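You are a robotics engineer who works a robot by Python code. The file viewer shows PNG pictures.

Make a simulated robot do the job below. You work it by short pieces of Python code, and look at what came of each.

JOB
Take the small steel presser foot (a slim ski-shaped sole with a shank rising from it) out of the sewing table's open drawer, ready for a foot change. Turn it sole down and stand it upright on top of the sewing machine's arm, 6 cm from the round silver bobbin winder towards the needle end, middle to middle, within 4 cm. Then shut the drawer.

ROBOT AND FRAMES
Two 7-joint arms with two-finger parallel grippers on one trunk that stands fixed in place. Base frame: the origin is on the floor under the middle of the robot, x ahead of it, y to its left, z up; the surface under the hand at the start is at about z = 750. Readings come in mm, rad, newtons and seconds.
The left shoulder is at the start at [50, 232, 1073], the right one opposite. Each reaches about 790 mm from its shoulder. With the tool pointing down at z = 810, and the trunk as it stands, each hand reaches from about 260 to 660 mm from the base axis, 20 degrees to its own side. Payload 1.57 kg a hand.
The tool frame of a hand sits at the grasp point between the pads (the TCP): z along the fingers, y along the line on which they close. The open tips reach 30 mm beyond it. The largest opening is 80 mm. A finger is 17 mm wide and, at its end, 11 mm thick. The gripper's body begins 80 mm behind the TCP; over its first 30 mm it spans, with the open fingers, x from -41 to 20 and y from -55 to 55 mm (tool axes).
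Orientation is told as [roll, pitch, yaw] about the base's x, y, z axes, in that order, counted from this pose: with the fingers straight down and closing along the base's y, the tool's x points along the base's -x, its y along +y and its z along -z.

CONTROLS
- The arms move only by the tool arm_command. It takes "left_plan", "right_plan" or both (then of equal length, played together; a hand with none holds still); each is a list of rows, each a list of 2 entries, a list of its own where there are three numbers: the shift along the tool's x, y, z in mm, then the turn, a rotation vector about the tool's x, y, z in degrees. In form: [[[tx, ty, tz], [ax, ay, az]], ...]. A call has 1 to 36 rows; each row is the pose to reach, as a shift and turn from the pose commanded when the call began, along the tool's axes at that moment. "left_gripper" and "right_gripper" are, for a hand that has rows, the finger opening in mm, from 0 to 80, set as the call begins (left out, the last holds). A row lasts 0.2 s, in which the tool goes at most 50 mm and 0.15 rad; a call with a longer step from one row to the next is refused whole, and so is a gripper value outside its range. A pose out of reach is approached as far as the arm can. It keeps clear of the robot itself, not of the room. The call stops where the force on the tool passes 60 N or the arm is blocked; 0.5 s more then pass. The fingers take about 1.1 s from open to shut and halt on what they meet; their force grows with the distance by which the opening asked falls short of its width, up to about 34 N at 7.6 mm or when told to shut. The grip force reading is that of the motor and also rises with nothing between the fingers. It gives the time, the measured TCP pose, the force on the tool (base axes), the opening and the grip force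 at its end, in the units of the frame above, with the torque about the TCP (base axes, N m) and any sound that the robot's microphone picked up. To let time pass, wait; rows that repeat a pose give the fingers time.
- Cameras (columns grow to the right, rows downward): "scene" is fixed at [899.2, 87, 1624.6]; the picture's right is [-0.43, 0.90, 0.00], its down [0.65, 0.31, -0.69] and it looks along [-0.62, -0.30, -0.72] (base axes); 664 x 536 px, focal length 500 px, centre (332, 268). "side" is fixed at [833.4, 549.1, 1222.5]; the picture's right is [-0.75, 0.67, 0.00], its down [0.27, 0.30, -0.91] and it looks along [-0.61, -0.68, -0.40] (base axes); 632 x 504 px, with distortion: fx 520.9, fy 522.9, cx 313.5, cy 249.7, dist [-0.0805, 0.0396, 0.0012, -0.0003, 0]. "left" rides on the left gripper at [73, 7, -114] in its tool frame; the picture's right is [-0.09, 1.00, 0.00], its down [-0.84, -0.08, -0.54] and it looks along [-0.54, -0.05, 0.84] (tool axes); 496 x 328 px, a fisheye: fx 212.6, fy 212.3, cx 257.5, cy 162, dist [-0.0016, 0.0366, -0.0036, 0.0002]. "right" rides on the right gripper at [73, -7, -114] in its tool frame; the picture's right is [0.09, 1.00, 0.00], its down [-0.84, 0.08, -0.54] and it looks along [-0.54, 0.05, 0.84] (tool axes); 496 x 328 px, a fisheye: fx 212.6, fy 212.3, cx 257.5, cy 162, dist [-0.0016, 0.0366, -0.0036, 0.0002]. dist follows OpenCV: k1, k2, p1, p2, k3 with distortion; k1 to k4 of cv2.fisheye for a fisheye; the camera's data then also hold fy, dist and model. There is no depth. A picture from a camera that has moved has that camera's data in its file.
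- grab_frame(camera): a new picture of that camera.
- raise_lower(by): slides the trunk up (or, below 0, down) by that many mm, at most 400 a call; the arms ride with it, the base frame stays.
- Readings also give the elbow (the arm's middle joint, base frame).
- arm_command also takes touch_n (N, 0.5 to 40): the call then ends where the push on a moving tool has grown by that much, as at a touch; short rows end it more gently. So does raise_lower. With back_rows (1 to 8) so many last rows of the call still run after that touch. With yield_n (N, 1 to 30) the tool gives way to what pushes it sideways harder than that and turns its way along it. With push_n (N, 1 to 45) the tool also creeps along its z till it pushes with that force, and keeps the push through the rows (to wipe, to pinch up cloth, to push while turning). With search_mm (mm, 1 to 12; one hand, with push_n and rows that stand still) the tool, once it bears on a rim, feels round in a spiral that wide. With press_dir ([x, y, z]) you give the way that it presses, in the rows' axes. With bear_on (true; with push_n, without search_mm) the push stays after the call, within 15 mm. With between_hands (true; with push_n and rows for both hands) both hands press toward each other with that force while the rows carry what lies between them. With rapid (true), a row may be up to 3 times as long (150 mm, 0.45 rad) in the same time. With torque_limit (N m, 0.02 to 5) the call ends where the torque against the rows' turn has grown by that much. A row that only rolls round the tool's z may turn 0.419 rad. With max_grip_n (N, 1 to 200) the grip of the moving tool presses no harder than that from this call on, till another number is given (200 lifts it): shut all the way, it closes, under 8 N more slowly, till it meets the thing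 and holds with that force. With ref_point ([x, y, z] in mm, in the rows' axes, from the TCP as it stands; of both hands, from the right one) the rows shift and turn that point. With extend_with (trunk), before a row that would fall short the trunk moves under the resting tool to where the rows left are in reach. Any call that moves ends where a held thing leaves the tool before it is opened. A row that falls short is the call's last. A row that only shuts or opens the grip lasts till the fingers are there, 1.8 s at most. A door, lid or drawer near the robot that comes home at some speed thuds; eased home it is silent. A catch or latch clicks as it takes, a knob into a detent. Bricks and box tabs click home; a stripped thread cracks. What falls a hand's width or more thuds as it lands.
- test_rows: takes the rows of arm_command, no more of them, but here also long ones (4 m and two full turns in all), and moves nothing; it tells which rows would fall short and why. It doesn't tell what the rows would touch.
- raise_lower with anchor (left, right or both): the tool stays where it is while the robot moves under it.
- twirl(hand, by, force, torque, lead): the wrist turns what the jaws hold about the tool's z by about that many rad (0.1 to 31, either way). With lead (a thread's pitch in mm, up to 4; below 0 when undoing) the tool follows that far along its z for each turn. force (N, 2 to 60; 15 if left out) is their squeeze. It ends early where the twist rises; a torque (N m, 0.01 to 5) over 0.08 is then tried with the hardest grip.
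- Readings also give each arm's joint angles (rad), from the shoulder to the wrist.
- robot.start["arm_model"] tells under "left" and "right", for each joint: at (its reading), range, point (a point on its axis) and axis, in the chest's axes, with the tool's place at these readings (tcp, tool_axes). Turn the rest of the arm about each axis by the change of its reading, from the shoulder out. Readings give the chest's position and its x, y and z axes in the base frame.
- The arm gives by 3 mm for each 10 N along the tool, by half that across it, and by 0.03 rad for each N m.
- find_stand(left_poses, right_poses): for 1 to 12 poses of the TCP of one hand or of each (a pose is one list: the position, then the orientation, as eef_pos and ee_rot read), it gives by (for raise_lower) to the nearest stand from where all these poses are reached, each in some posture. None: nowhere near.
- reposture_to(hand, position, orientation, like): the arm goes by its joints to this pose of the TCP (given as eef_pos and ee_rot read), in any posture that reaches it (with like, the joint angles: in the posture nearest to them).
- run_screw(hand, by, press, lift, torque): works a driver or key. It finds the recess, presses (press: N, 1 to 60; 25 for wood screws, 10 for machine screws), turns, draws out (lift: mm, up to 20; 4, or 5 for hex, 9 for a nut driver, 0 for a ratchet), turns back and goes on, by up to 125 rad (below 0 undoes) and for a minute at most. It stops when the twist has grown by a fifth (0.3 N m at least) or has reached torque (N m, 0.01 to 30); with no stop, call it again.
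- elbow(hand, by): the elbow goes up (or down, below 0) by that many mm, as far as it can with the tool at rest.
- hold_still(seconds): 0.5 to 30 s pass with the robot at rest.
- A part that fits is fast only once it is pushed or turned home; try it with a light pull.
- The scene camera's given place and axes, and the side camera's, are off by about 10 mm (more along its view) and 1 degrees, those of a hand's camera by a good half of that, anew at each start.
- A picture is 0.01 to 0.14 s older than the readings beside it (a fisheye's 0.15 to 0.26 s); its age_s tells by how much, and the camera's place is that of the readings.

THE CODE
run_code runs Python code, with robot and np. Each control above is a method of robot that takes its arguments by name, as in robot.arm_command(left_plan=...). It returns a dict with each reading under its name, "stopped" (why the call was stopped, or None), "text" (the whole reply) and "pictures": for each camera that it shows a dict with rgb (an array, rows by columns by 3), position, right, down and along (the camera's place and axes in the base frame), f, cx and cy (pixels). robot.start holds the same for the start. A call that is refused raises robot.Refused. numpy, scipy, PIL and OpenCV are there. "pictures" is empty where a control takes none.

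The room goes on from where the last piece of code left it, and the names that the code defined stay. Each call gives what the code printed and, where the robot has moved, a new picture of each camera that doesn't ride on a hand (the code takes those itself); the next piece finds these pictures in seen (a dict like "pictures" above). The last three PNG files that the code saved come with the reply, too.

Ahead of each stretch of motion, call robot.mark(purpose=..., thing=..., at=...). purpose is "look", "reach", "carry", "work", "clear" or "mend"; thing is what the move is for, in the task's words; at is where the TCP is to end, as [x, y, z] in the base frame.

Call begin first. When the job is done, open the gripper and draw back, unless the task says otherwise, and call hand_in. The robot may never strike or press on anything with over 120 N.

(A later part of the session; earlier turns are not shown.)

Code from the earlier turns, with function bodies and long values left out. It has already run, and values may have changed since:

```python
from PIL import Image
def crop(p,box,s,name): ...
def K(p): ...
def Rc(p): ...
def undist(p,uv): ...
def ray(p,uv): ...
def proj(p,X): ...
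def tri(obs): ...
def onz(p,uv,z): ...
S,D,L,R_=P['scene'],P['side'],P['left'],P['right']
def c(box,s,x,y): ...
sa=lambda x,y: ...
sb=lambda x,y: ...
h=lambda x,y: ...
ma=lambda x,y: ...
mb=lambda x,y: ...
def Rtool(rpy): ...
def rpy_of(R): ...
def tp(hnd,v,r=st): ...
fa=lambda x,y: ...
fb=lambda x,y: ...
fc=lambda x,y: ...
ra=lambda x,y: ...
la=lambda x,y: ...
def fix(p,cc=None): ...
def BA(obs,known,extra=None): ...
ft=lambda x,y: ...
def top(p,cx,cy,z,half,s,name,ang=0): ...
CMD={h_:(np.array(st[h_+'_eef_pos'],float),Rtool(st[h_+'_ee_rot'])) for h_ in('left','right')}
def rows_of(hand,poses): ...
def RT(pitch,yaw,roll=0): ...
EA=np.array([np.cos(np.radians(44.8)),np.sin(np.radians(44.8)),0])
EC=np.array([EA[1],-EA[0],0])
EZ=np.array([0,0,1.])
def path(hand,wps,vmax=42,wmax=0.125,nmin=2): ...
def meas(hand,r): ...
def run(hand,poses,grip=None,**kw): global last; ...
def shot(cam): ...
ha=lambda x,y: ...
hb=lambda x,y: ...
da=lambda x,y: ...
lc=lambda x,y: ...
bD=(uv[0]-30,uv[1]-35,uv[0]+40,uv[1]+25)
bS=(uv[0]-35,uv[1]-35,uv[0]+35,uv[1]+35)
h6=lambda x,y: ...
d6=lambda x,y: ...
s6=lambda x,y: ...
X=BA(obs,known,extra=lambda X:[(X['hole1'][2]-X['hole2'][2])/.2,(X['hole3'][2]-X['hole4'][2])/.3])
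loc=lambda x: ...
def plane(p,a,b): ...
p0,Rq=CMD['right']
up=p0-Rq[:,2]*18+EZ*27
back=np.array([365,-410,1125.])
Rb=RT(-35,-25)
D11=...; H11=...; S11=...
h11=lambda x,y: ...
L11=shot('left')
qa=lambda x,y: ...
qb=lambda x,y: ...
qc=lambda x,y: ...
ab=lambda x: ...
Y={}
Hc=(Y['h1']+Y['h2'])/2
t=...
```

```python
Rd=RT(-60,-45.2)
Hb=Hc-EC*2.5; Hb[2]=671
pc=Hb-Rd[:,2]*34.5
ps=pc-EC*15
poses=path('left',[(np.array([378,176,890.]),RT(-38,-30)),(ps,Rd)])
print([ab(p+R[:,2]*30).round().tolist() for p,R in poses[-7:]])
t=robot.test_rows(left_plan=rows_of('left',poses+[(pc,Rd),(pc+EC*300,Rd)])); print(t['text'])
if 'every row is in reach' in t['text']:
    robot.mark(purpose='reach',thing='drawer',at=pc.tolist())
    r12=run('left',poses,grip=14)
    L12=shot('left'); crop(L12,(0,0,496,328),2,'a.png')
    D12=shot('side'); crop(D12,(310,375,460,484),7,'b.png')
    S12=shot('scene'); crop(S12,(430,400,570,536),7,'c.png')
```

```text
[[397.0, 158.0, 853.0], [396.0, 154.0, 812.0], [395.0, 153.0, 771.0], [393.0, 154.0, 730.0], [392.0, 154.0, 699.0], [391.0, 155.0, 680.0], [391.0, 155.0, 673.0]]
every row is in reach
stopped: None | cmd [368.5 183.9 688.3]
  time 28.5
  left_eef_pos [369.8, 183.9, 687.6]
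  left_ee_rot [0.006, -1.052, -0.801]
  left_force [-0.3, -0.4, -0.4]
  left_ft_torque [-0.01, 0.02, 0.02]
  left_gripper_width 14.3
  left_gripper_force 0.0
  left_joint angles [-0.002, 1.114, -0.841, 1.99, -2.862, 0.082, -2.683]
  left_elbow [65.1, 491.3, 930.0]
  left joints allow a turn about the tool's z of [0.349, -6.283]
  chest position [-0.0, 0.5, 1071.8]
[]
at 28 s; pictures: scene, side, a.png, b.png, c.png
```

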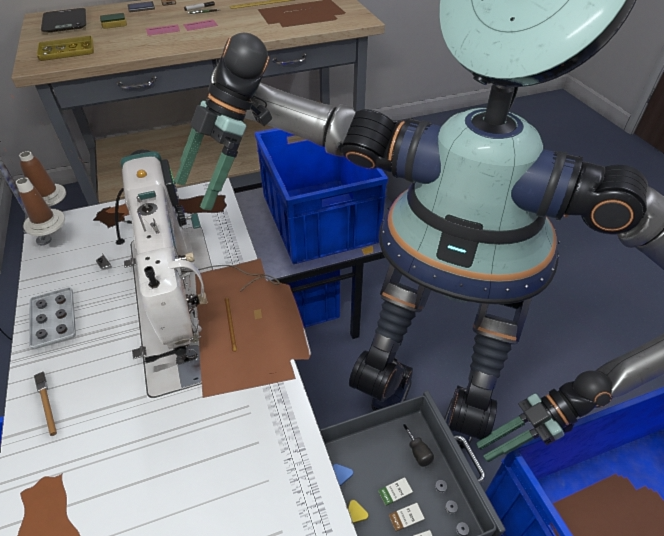

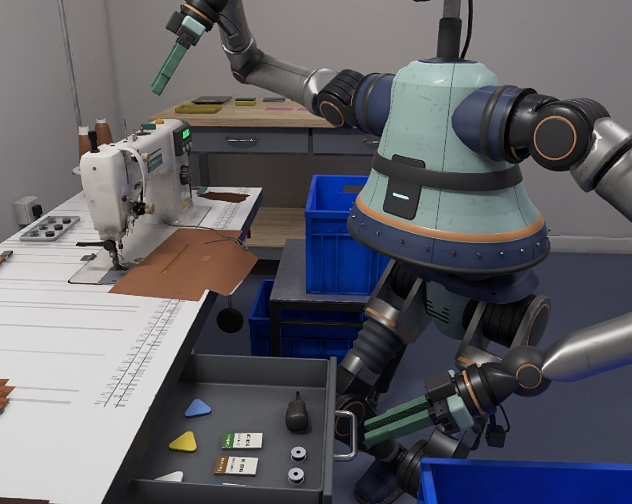

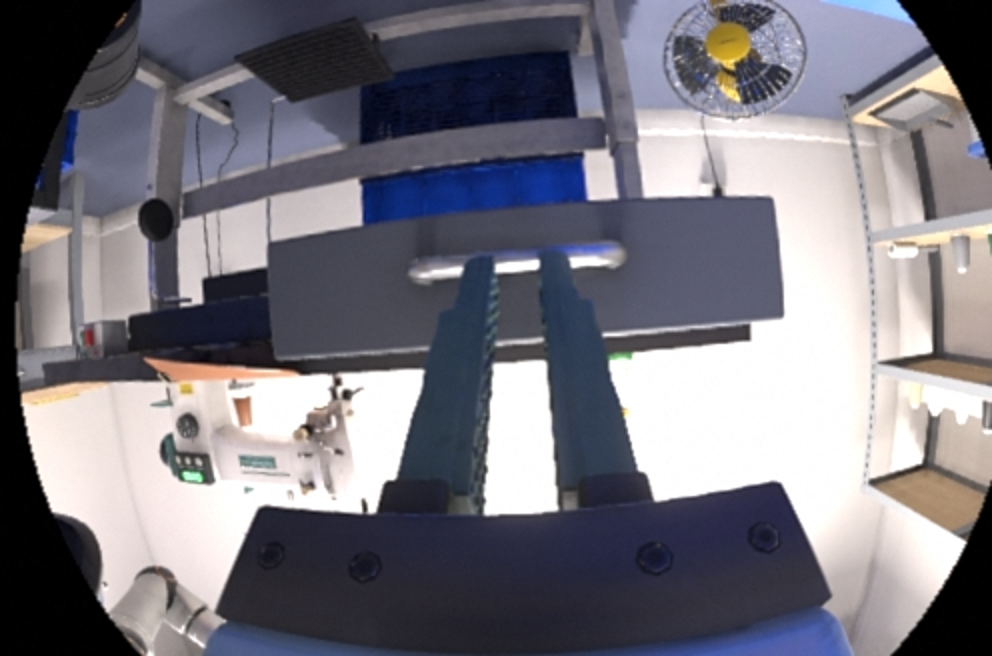

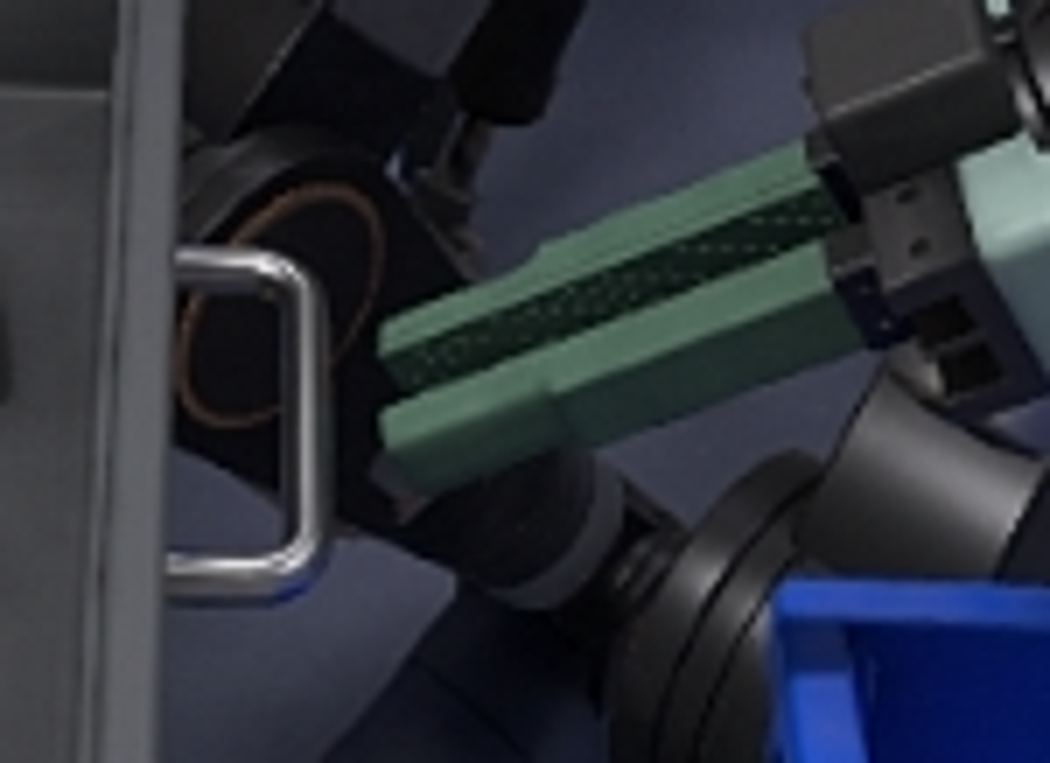

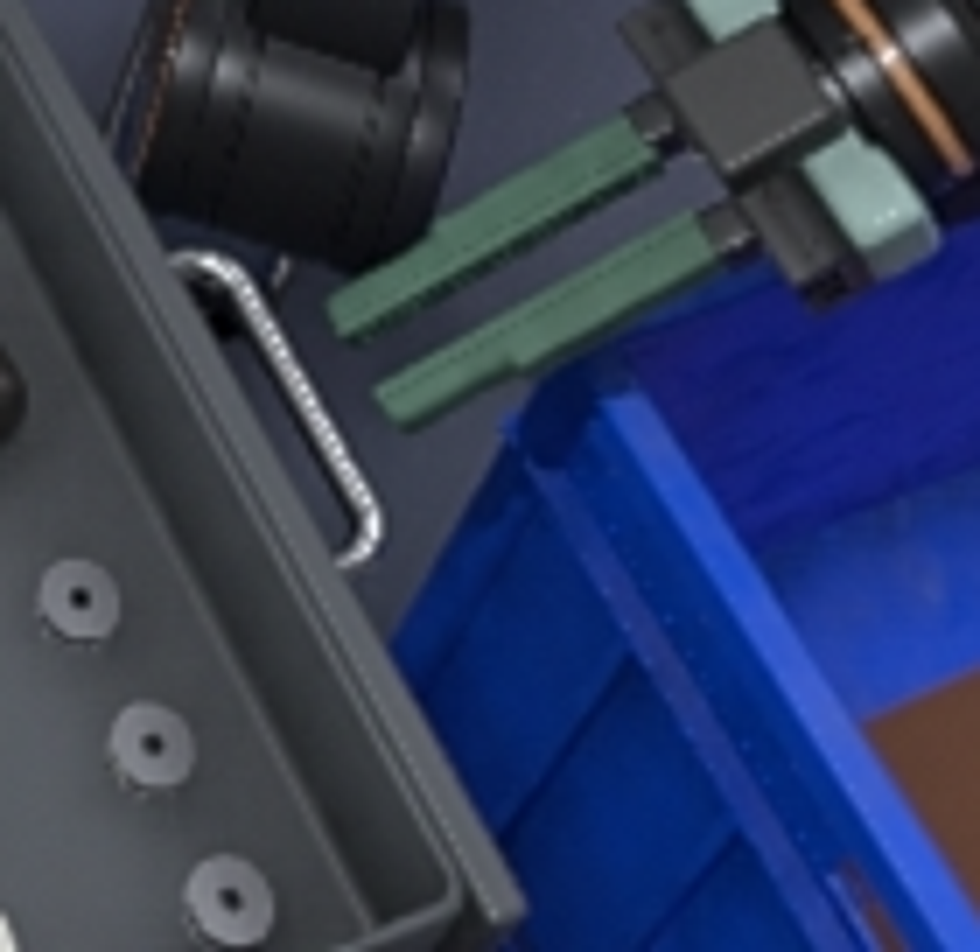

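```python
pc2=pc-EZ*3.3
ds=np.cumsum([5,5,4,4,5,8,12,16,18,18,18,18,18,18,18,16,12,8,5])-15
poses=[(pc2+EC*d+(EZ*1.3 if i==0 else 0),Rd) for i,d in enumerate(ds)]
t=robot.test_rows(left_plan=rows_of('left',poses+[(pc2+EC*300,Rd)])); print(t['text'],ds[-1])
if 'every row is in reach' in t['text']:
    robot.mark(purpose='work',thing='drawer',at=(pc2+EC*255).tolist())
    r13=run('left',poses)
    L13=shot('left'); crop(L13,(0,0,496,328),2,'a.png')
    D13=shot('side'); crop(D13,(90,330,290,504),5,'b.png')
```

```text
every row is in reach 211
stopped: None | cmd [527.7  23.5 685. ]
  time 32.6
  left_eef_pos [528.0, 26.0, 686.6]
  left_ee_rot [0.006, -1.048, -0.797]
  left_force [-1.4, 2.8, 1.1]
  left_ft_torque [0.0, 0.03, 0.05]
  left_gripper_width 14.4
  left_gripper_force 0.6
  left_joint angles [0.661, 0.515, -1.223, 1.471, -2.649, 0.318, -2.78]
  left_elbow [216.8, 360.5, 867.2]
  left joints allow a turn about the tool's z of [0.524, -2.793]
  chest position [-0.0, 0.6, 1071.8]
[]
at 33 s; pictures: scene, side, a.png, b.png
```

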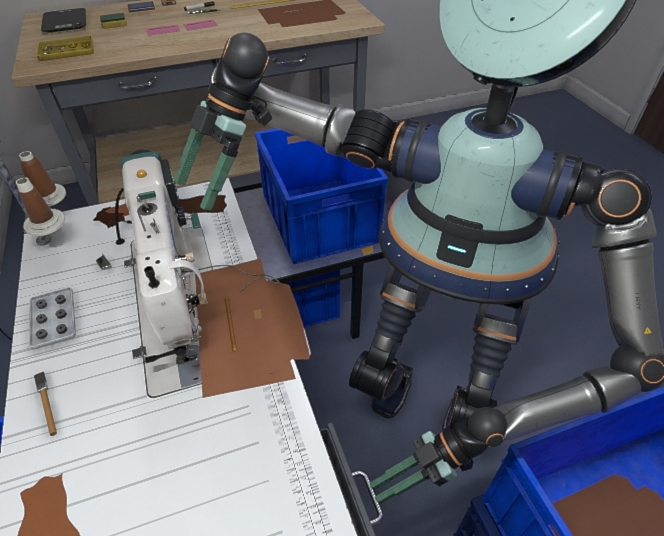

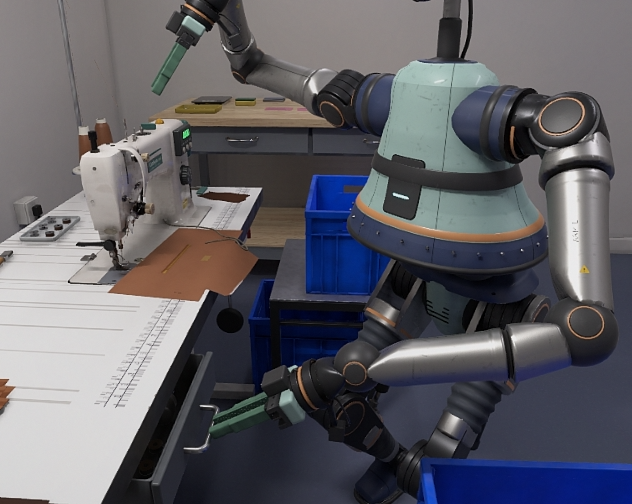

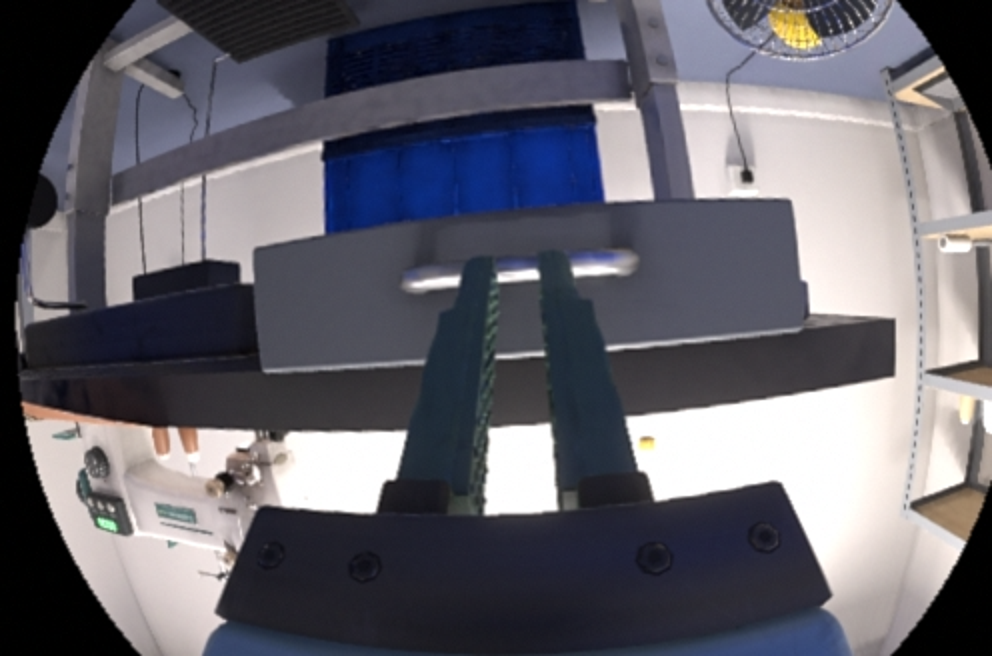

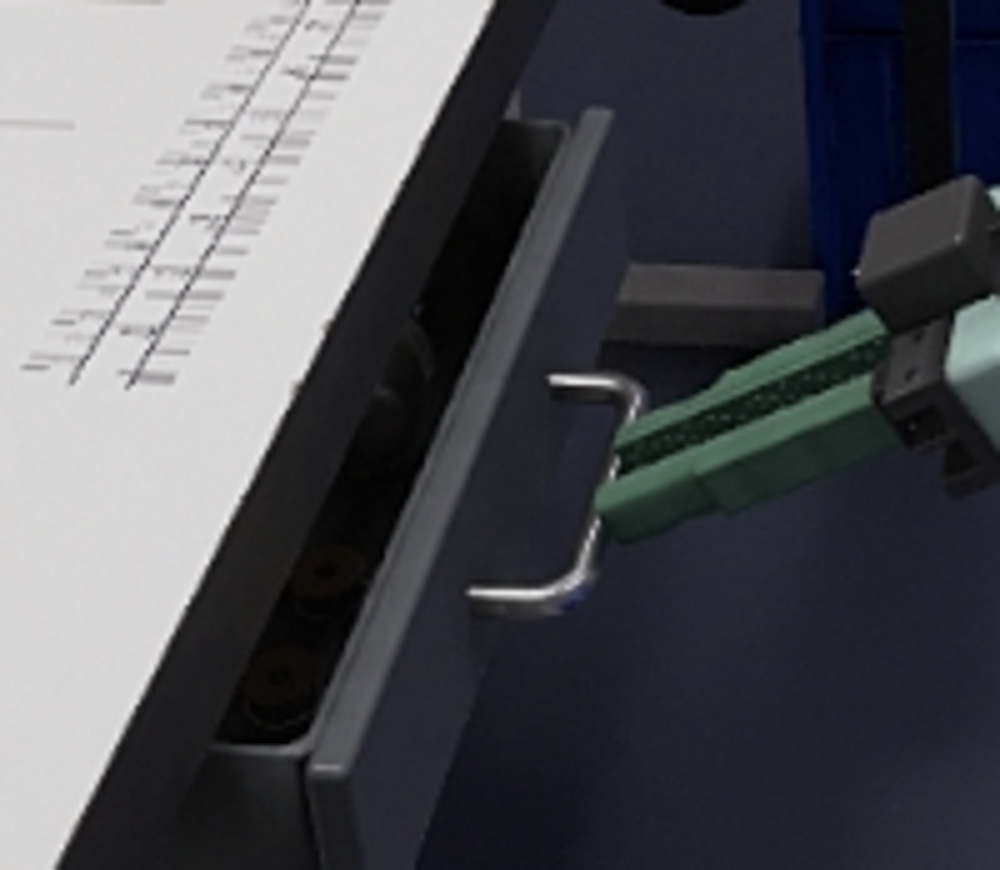

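```python
p0=CMD['left'][0]
ds=np.cumsum([3,4,4,4,4,3]+[2.5]*20)
r14=run('left',[(p0+EC*d,Rd) for d in ds],touch_n=7)
print('travel',(CMD['left'][0]-pc2)@EC)
L14=shot('left'); crop(L14,(0,0,496,328),2,'a.png')
D14=shot('side'); crop(D14,(90,330,290,504),5,'b.png')
```

```text
stopped: stopped in row 20 (left hand): the force on the tool changed by as much as was asked; the commanded pose now lies on the row's line, as far along as the tool got | cmd [578.5 -27.5 685. ]
  time 37.1
  left_eef_pos [562.8, -12.4, 685.9]
  left_ee_rot [0.011, -1.046, -0.799]
  left_force [-2.0, 1.6, 0.8]
  left_ft_torque [-0.03, -0.01, 0.03]
  left_gripper_width 14.3
  left_gripper_force 0.0
  left_joint angles [0.784, 0.367, -1.307, 1.269, -2.597, 0.284, -2.766]
  left_elbow [252.4, 320.8, 876.6]
  left joints allow a turn about the tool's z of [0.698, -2.269]
  chest position [-0.0, 0.5, 1071.4]
['heard: thud', "stopped in row 20 (left hand): the force on the tool changed by as much as was asked; the commanded pose now lies on the row's line, as far along as the tool got"]
travel 261.2073804006465
at 37 s; pictures: scene, side, a.png, b.png
```

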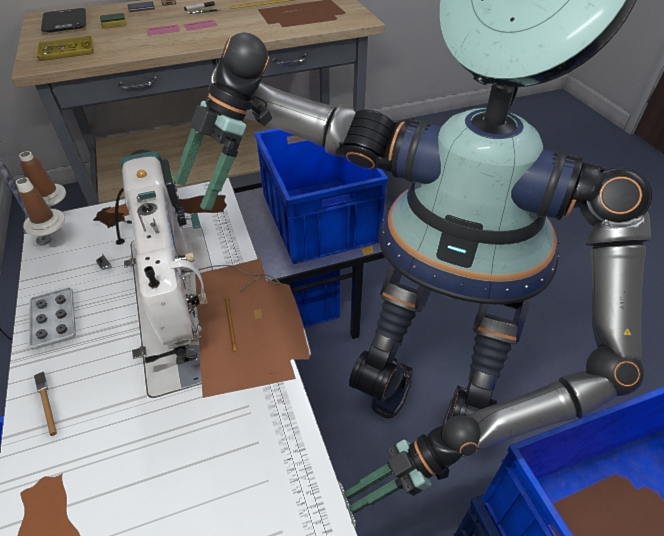

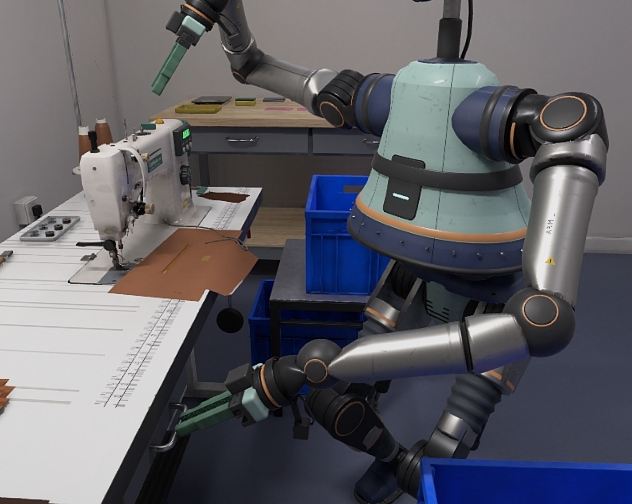

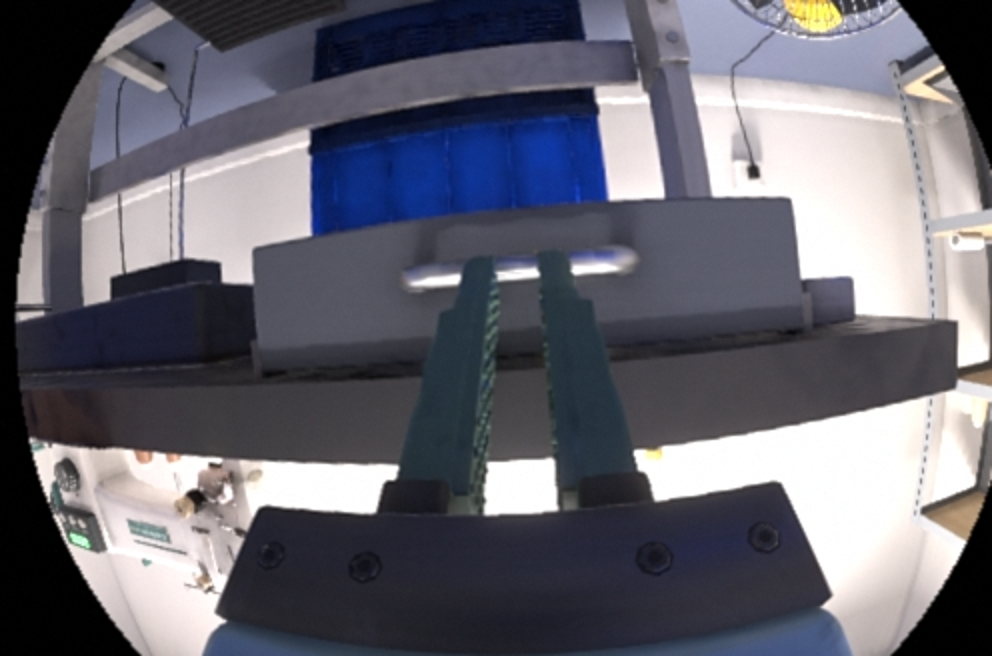

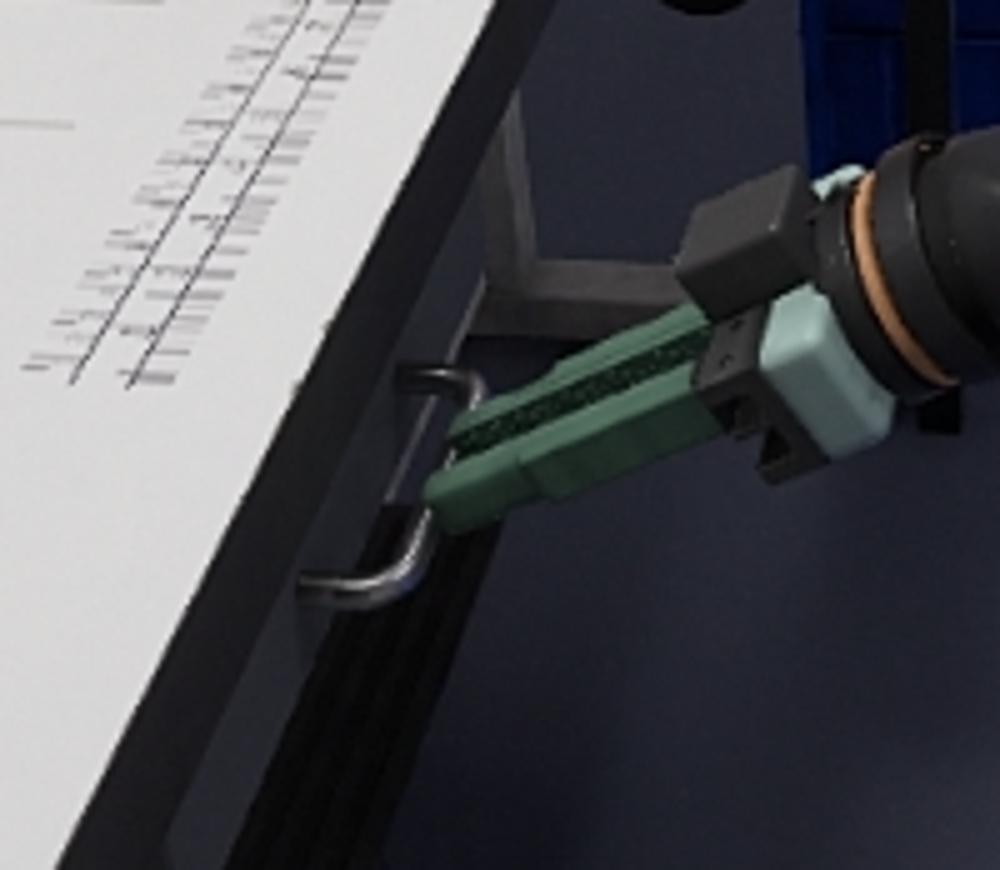

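```python
S14=shot('scene'); crop(S14,bS,12,'a.png')
im=Image.new('RGB',(1200,700)); src=Image.fromarray(np.clip(np.asarray(L14['rgb']).astype(float)*1.8,0,255).astype(np.uint8))
im.paste(src.crop((100,135,160,205)).resize((600,700),Image.BICUBIC),(0,0)); im.paste(src.crop((375,115,435,185)).resize((600,700),Image.BICUBIC),(600,0)); im.save('b.png')
print('runner end',[ (ab(x),e) for x,e in [tri([(fix(L13),h(806,282)),(fix(L14),h(853,278))])]])
print('runner by side cam',ab(onz(fix(D14),c((90,330),5,519,92),707)), 'front now',(CMD['left'][0]-pc2)@EC+np.array([202,211]))
```

```text
runner end [(array([581.6, 479.9, 680. ]), [array([-0. , -0.3]), array([0. , 0.3])])]
runner by side cam [245.4 446.6 707. ] front now [463.2 472.2]
at 37 s; pictures: a.png, b.png
```

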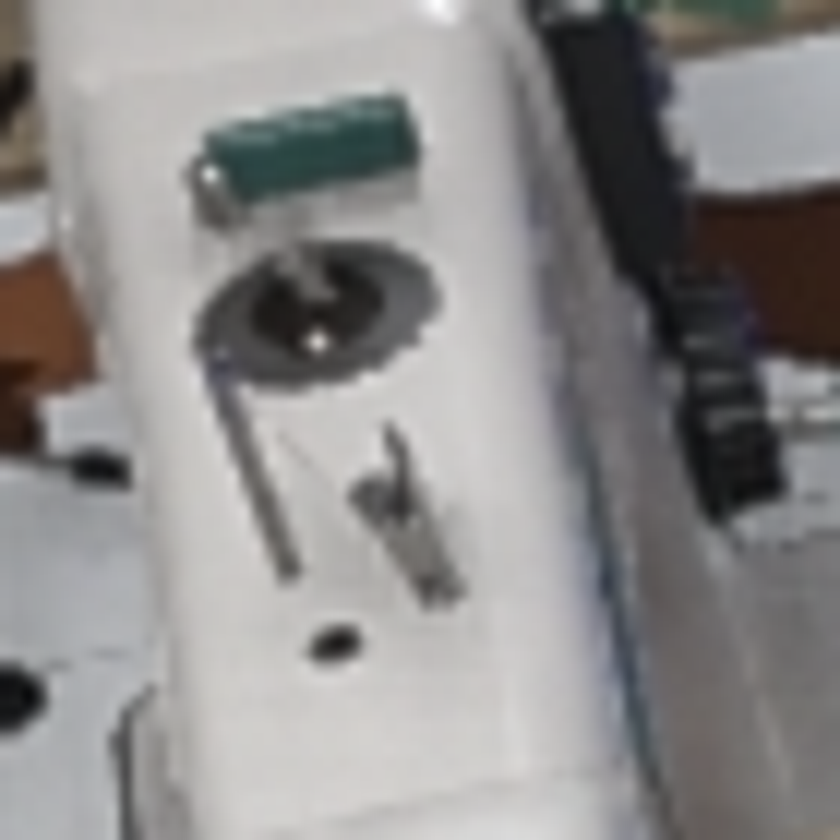

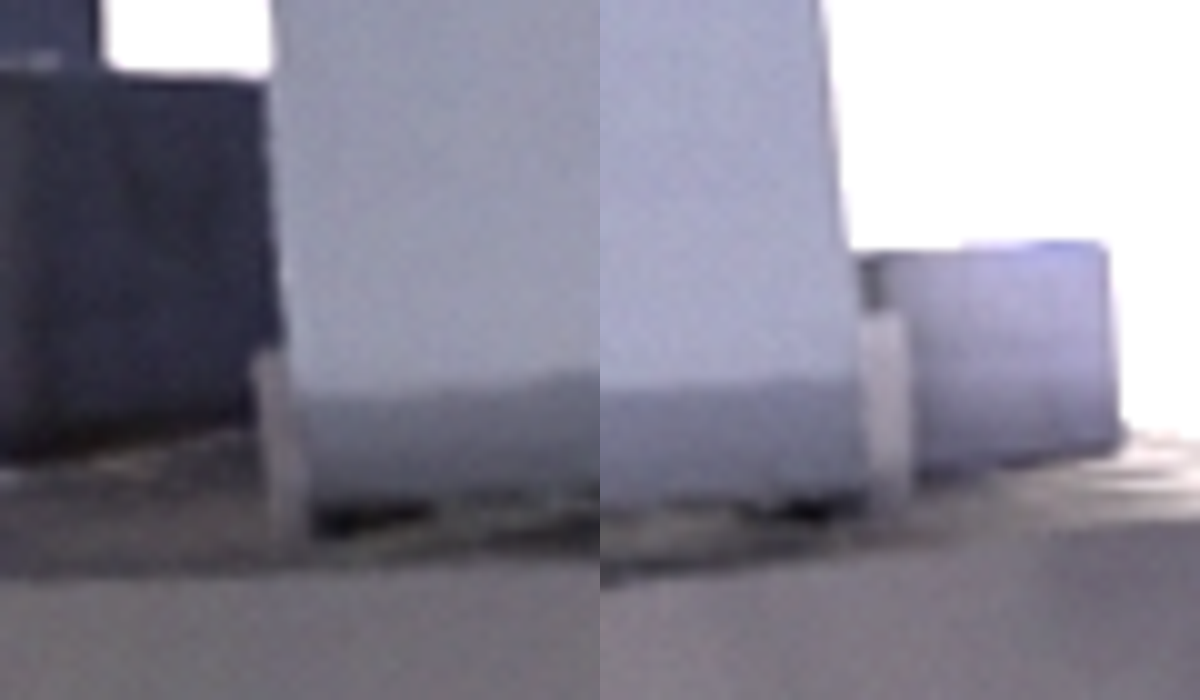

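```python
p0=CMD['left'][0]
end=p0-EC*130+EZ*130
poses=path('left',[(p0-EC*45+EZ*22,Rd),(end,RT(-45,-40))],vmax=32)
t=robot.test_rows(left_plan=rows_of('left',poses)); print(t['text'])
if 'every row is in reach' in t['text']:
    robot.mark(purpose='clear',thing='drawer',at=end.tolist())
    r15=run('left',poses,grip=80)
    D15=shot('side'); crop(D15,(90,330,290,504),5,'a.png'); crop(D15,bD,12,'b.png')
    H15=shot('right'); crop(H15,(0,0,496,328),2,'c.png')
```

```text
every row is in reach
stopped: None | cmd [471.2  79.8 815.9]
  time 39.4
  left_eef_pos [472.4, 80.9, 814.5]
  left_ee_rot [-0.006, -0.786, -0.696]
  left_force [0.3, -0.2, -0.3]
  left_ft_torque [0.02, -0.01, 0.0]
  left_gripper_width 79.8
  left_gripper_force 0.0
  left_joint angles [0.897, 0.794, -1.175, 2.061, -2.402, 0.979, -2.595]
  left_elbow [224.4, 427.1, 939.5]
  left joints allow a turn about the tool's z of [1.571, -4.014]
  chest position [-0.0, 0.5, 1071.4]
[]
at 39 s; pictures: scene, side, a.png, b.png, c.png
```

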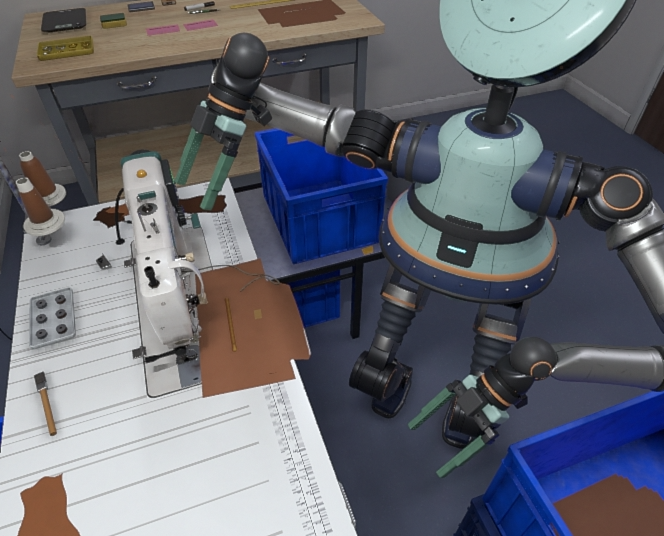

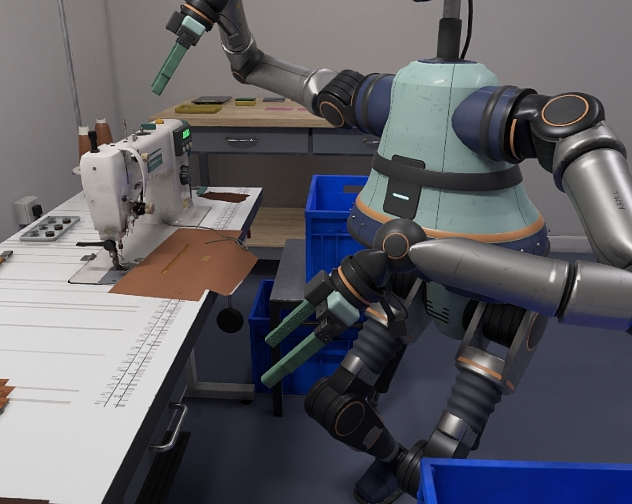

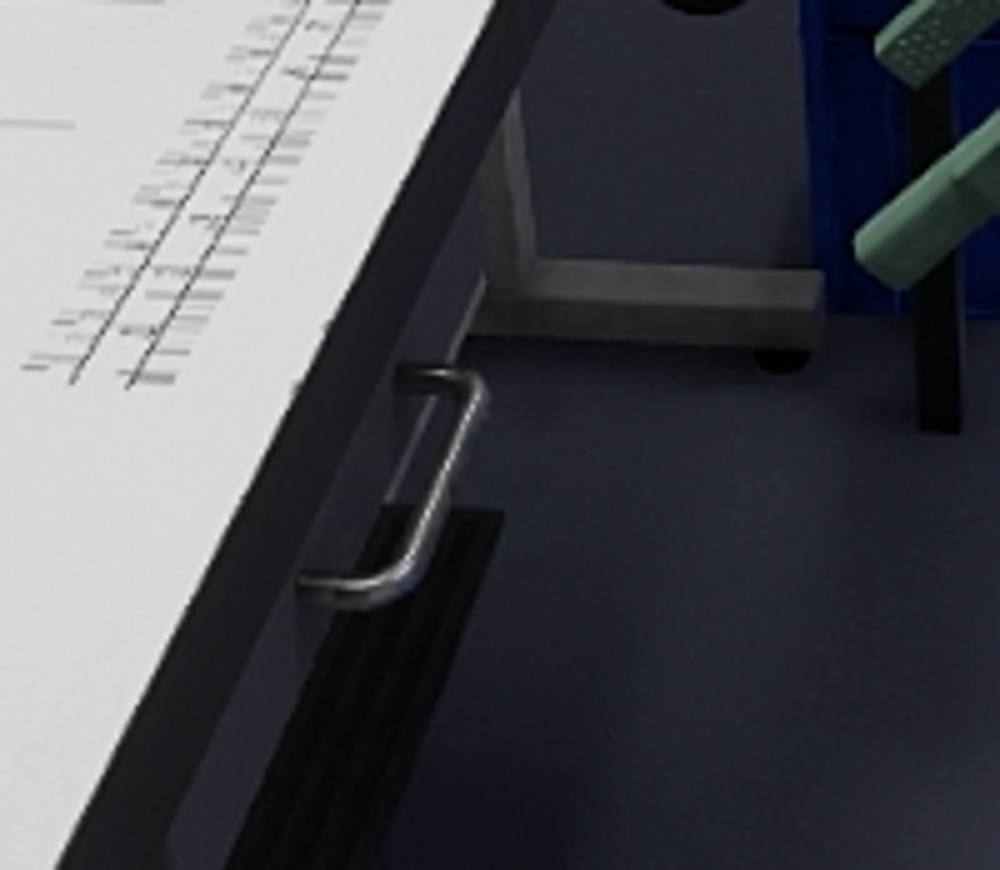

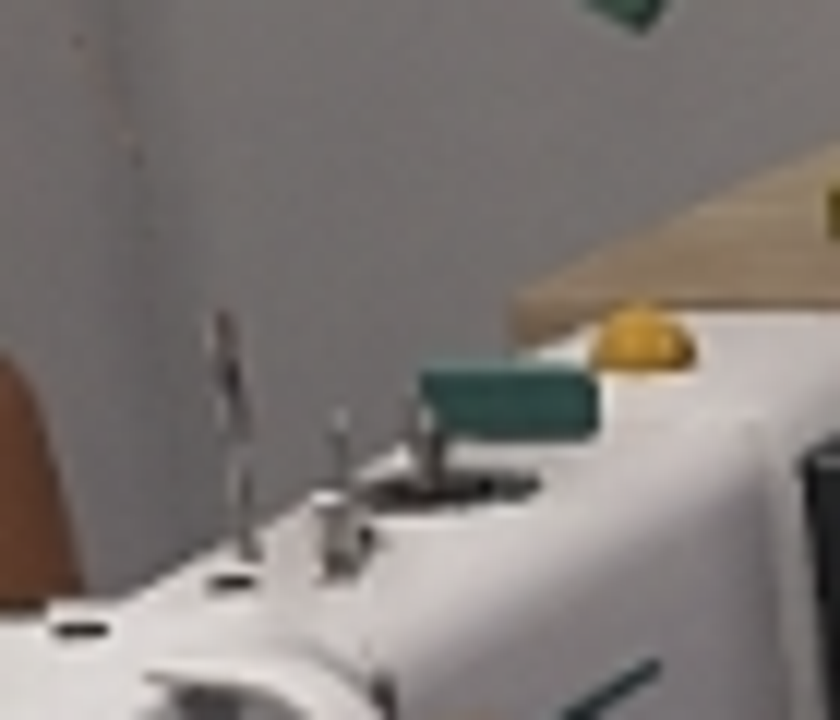

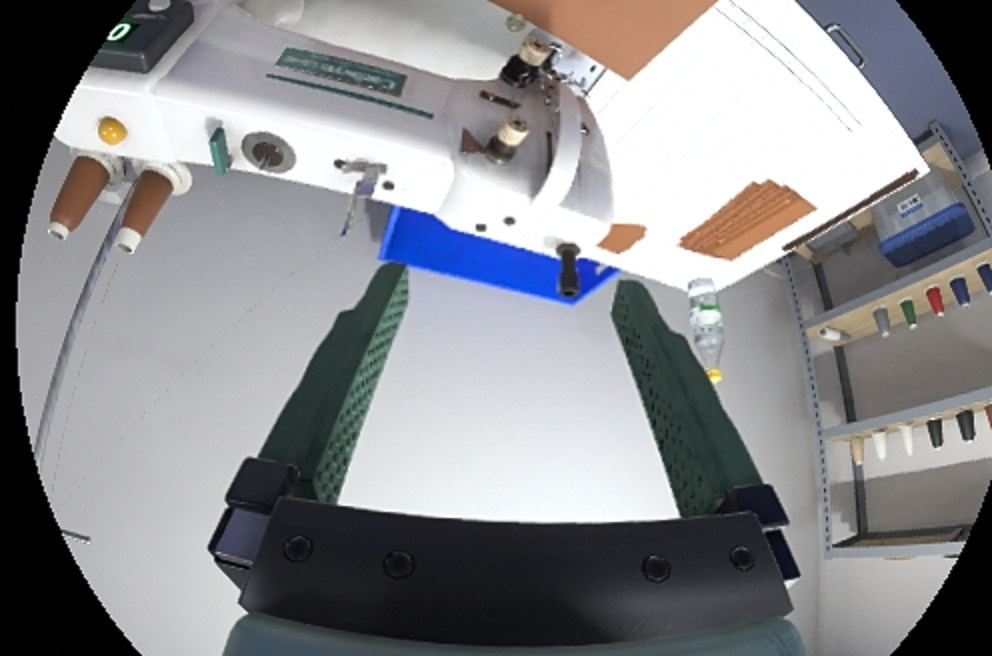

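Request:
hand_in()

```text
Handed in.
```

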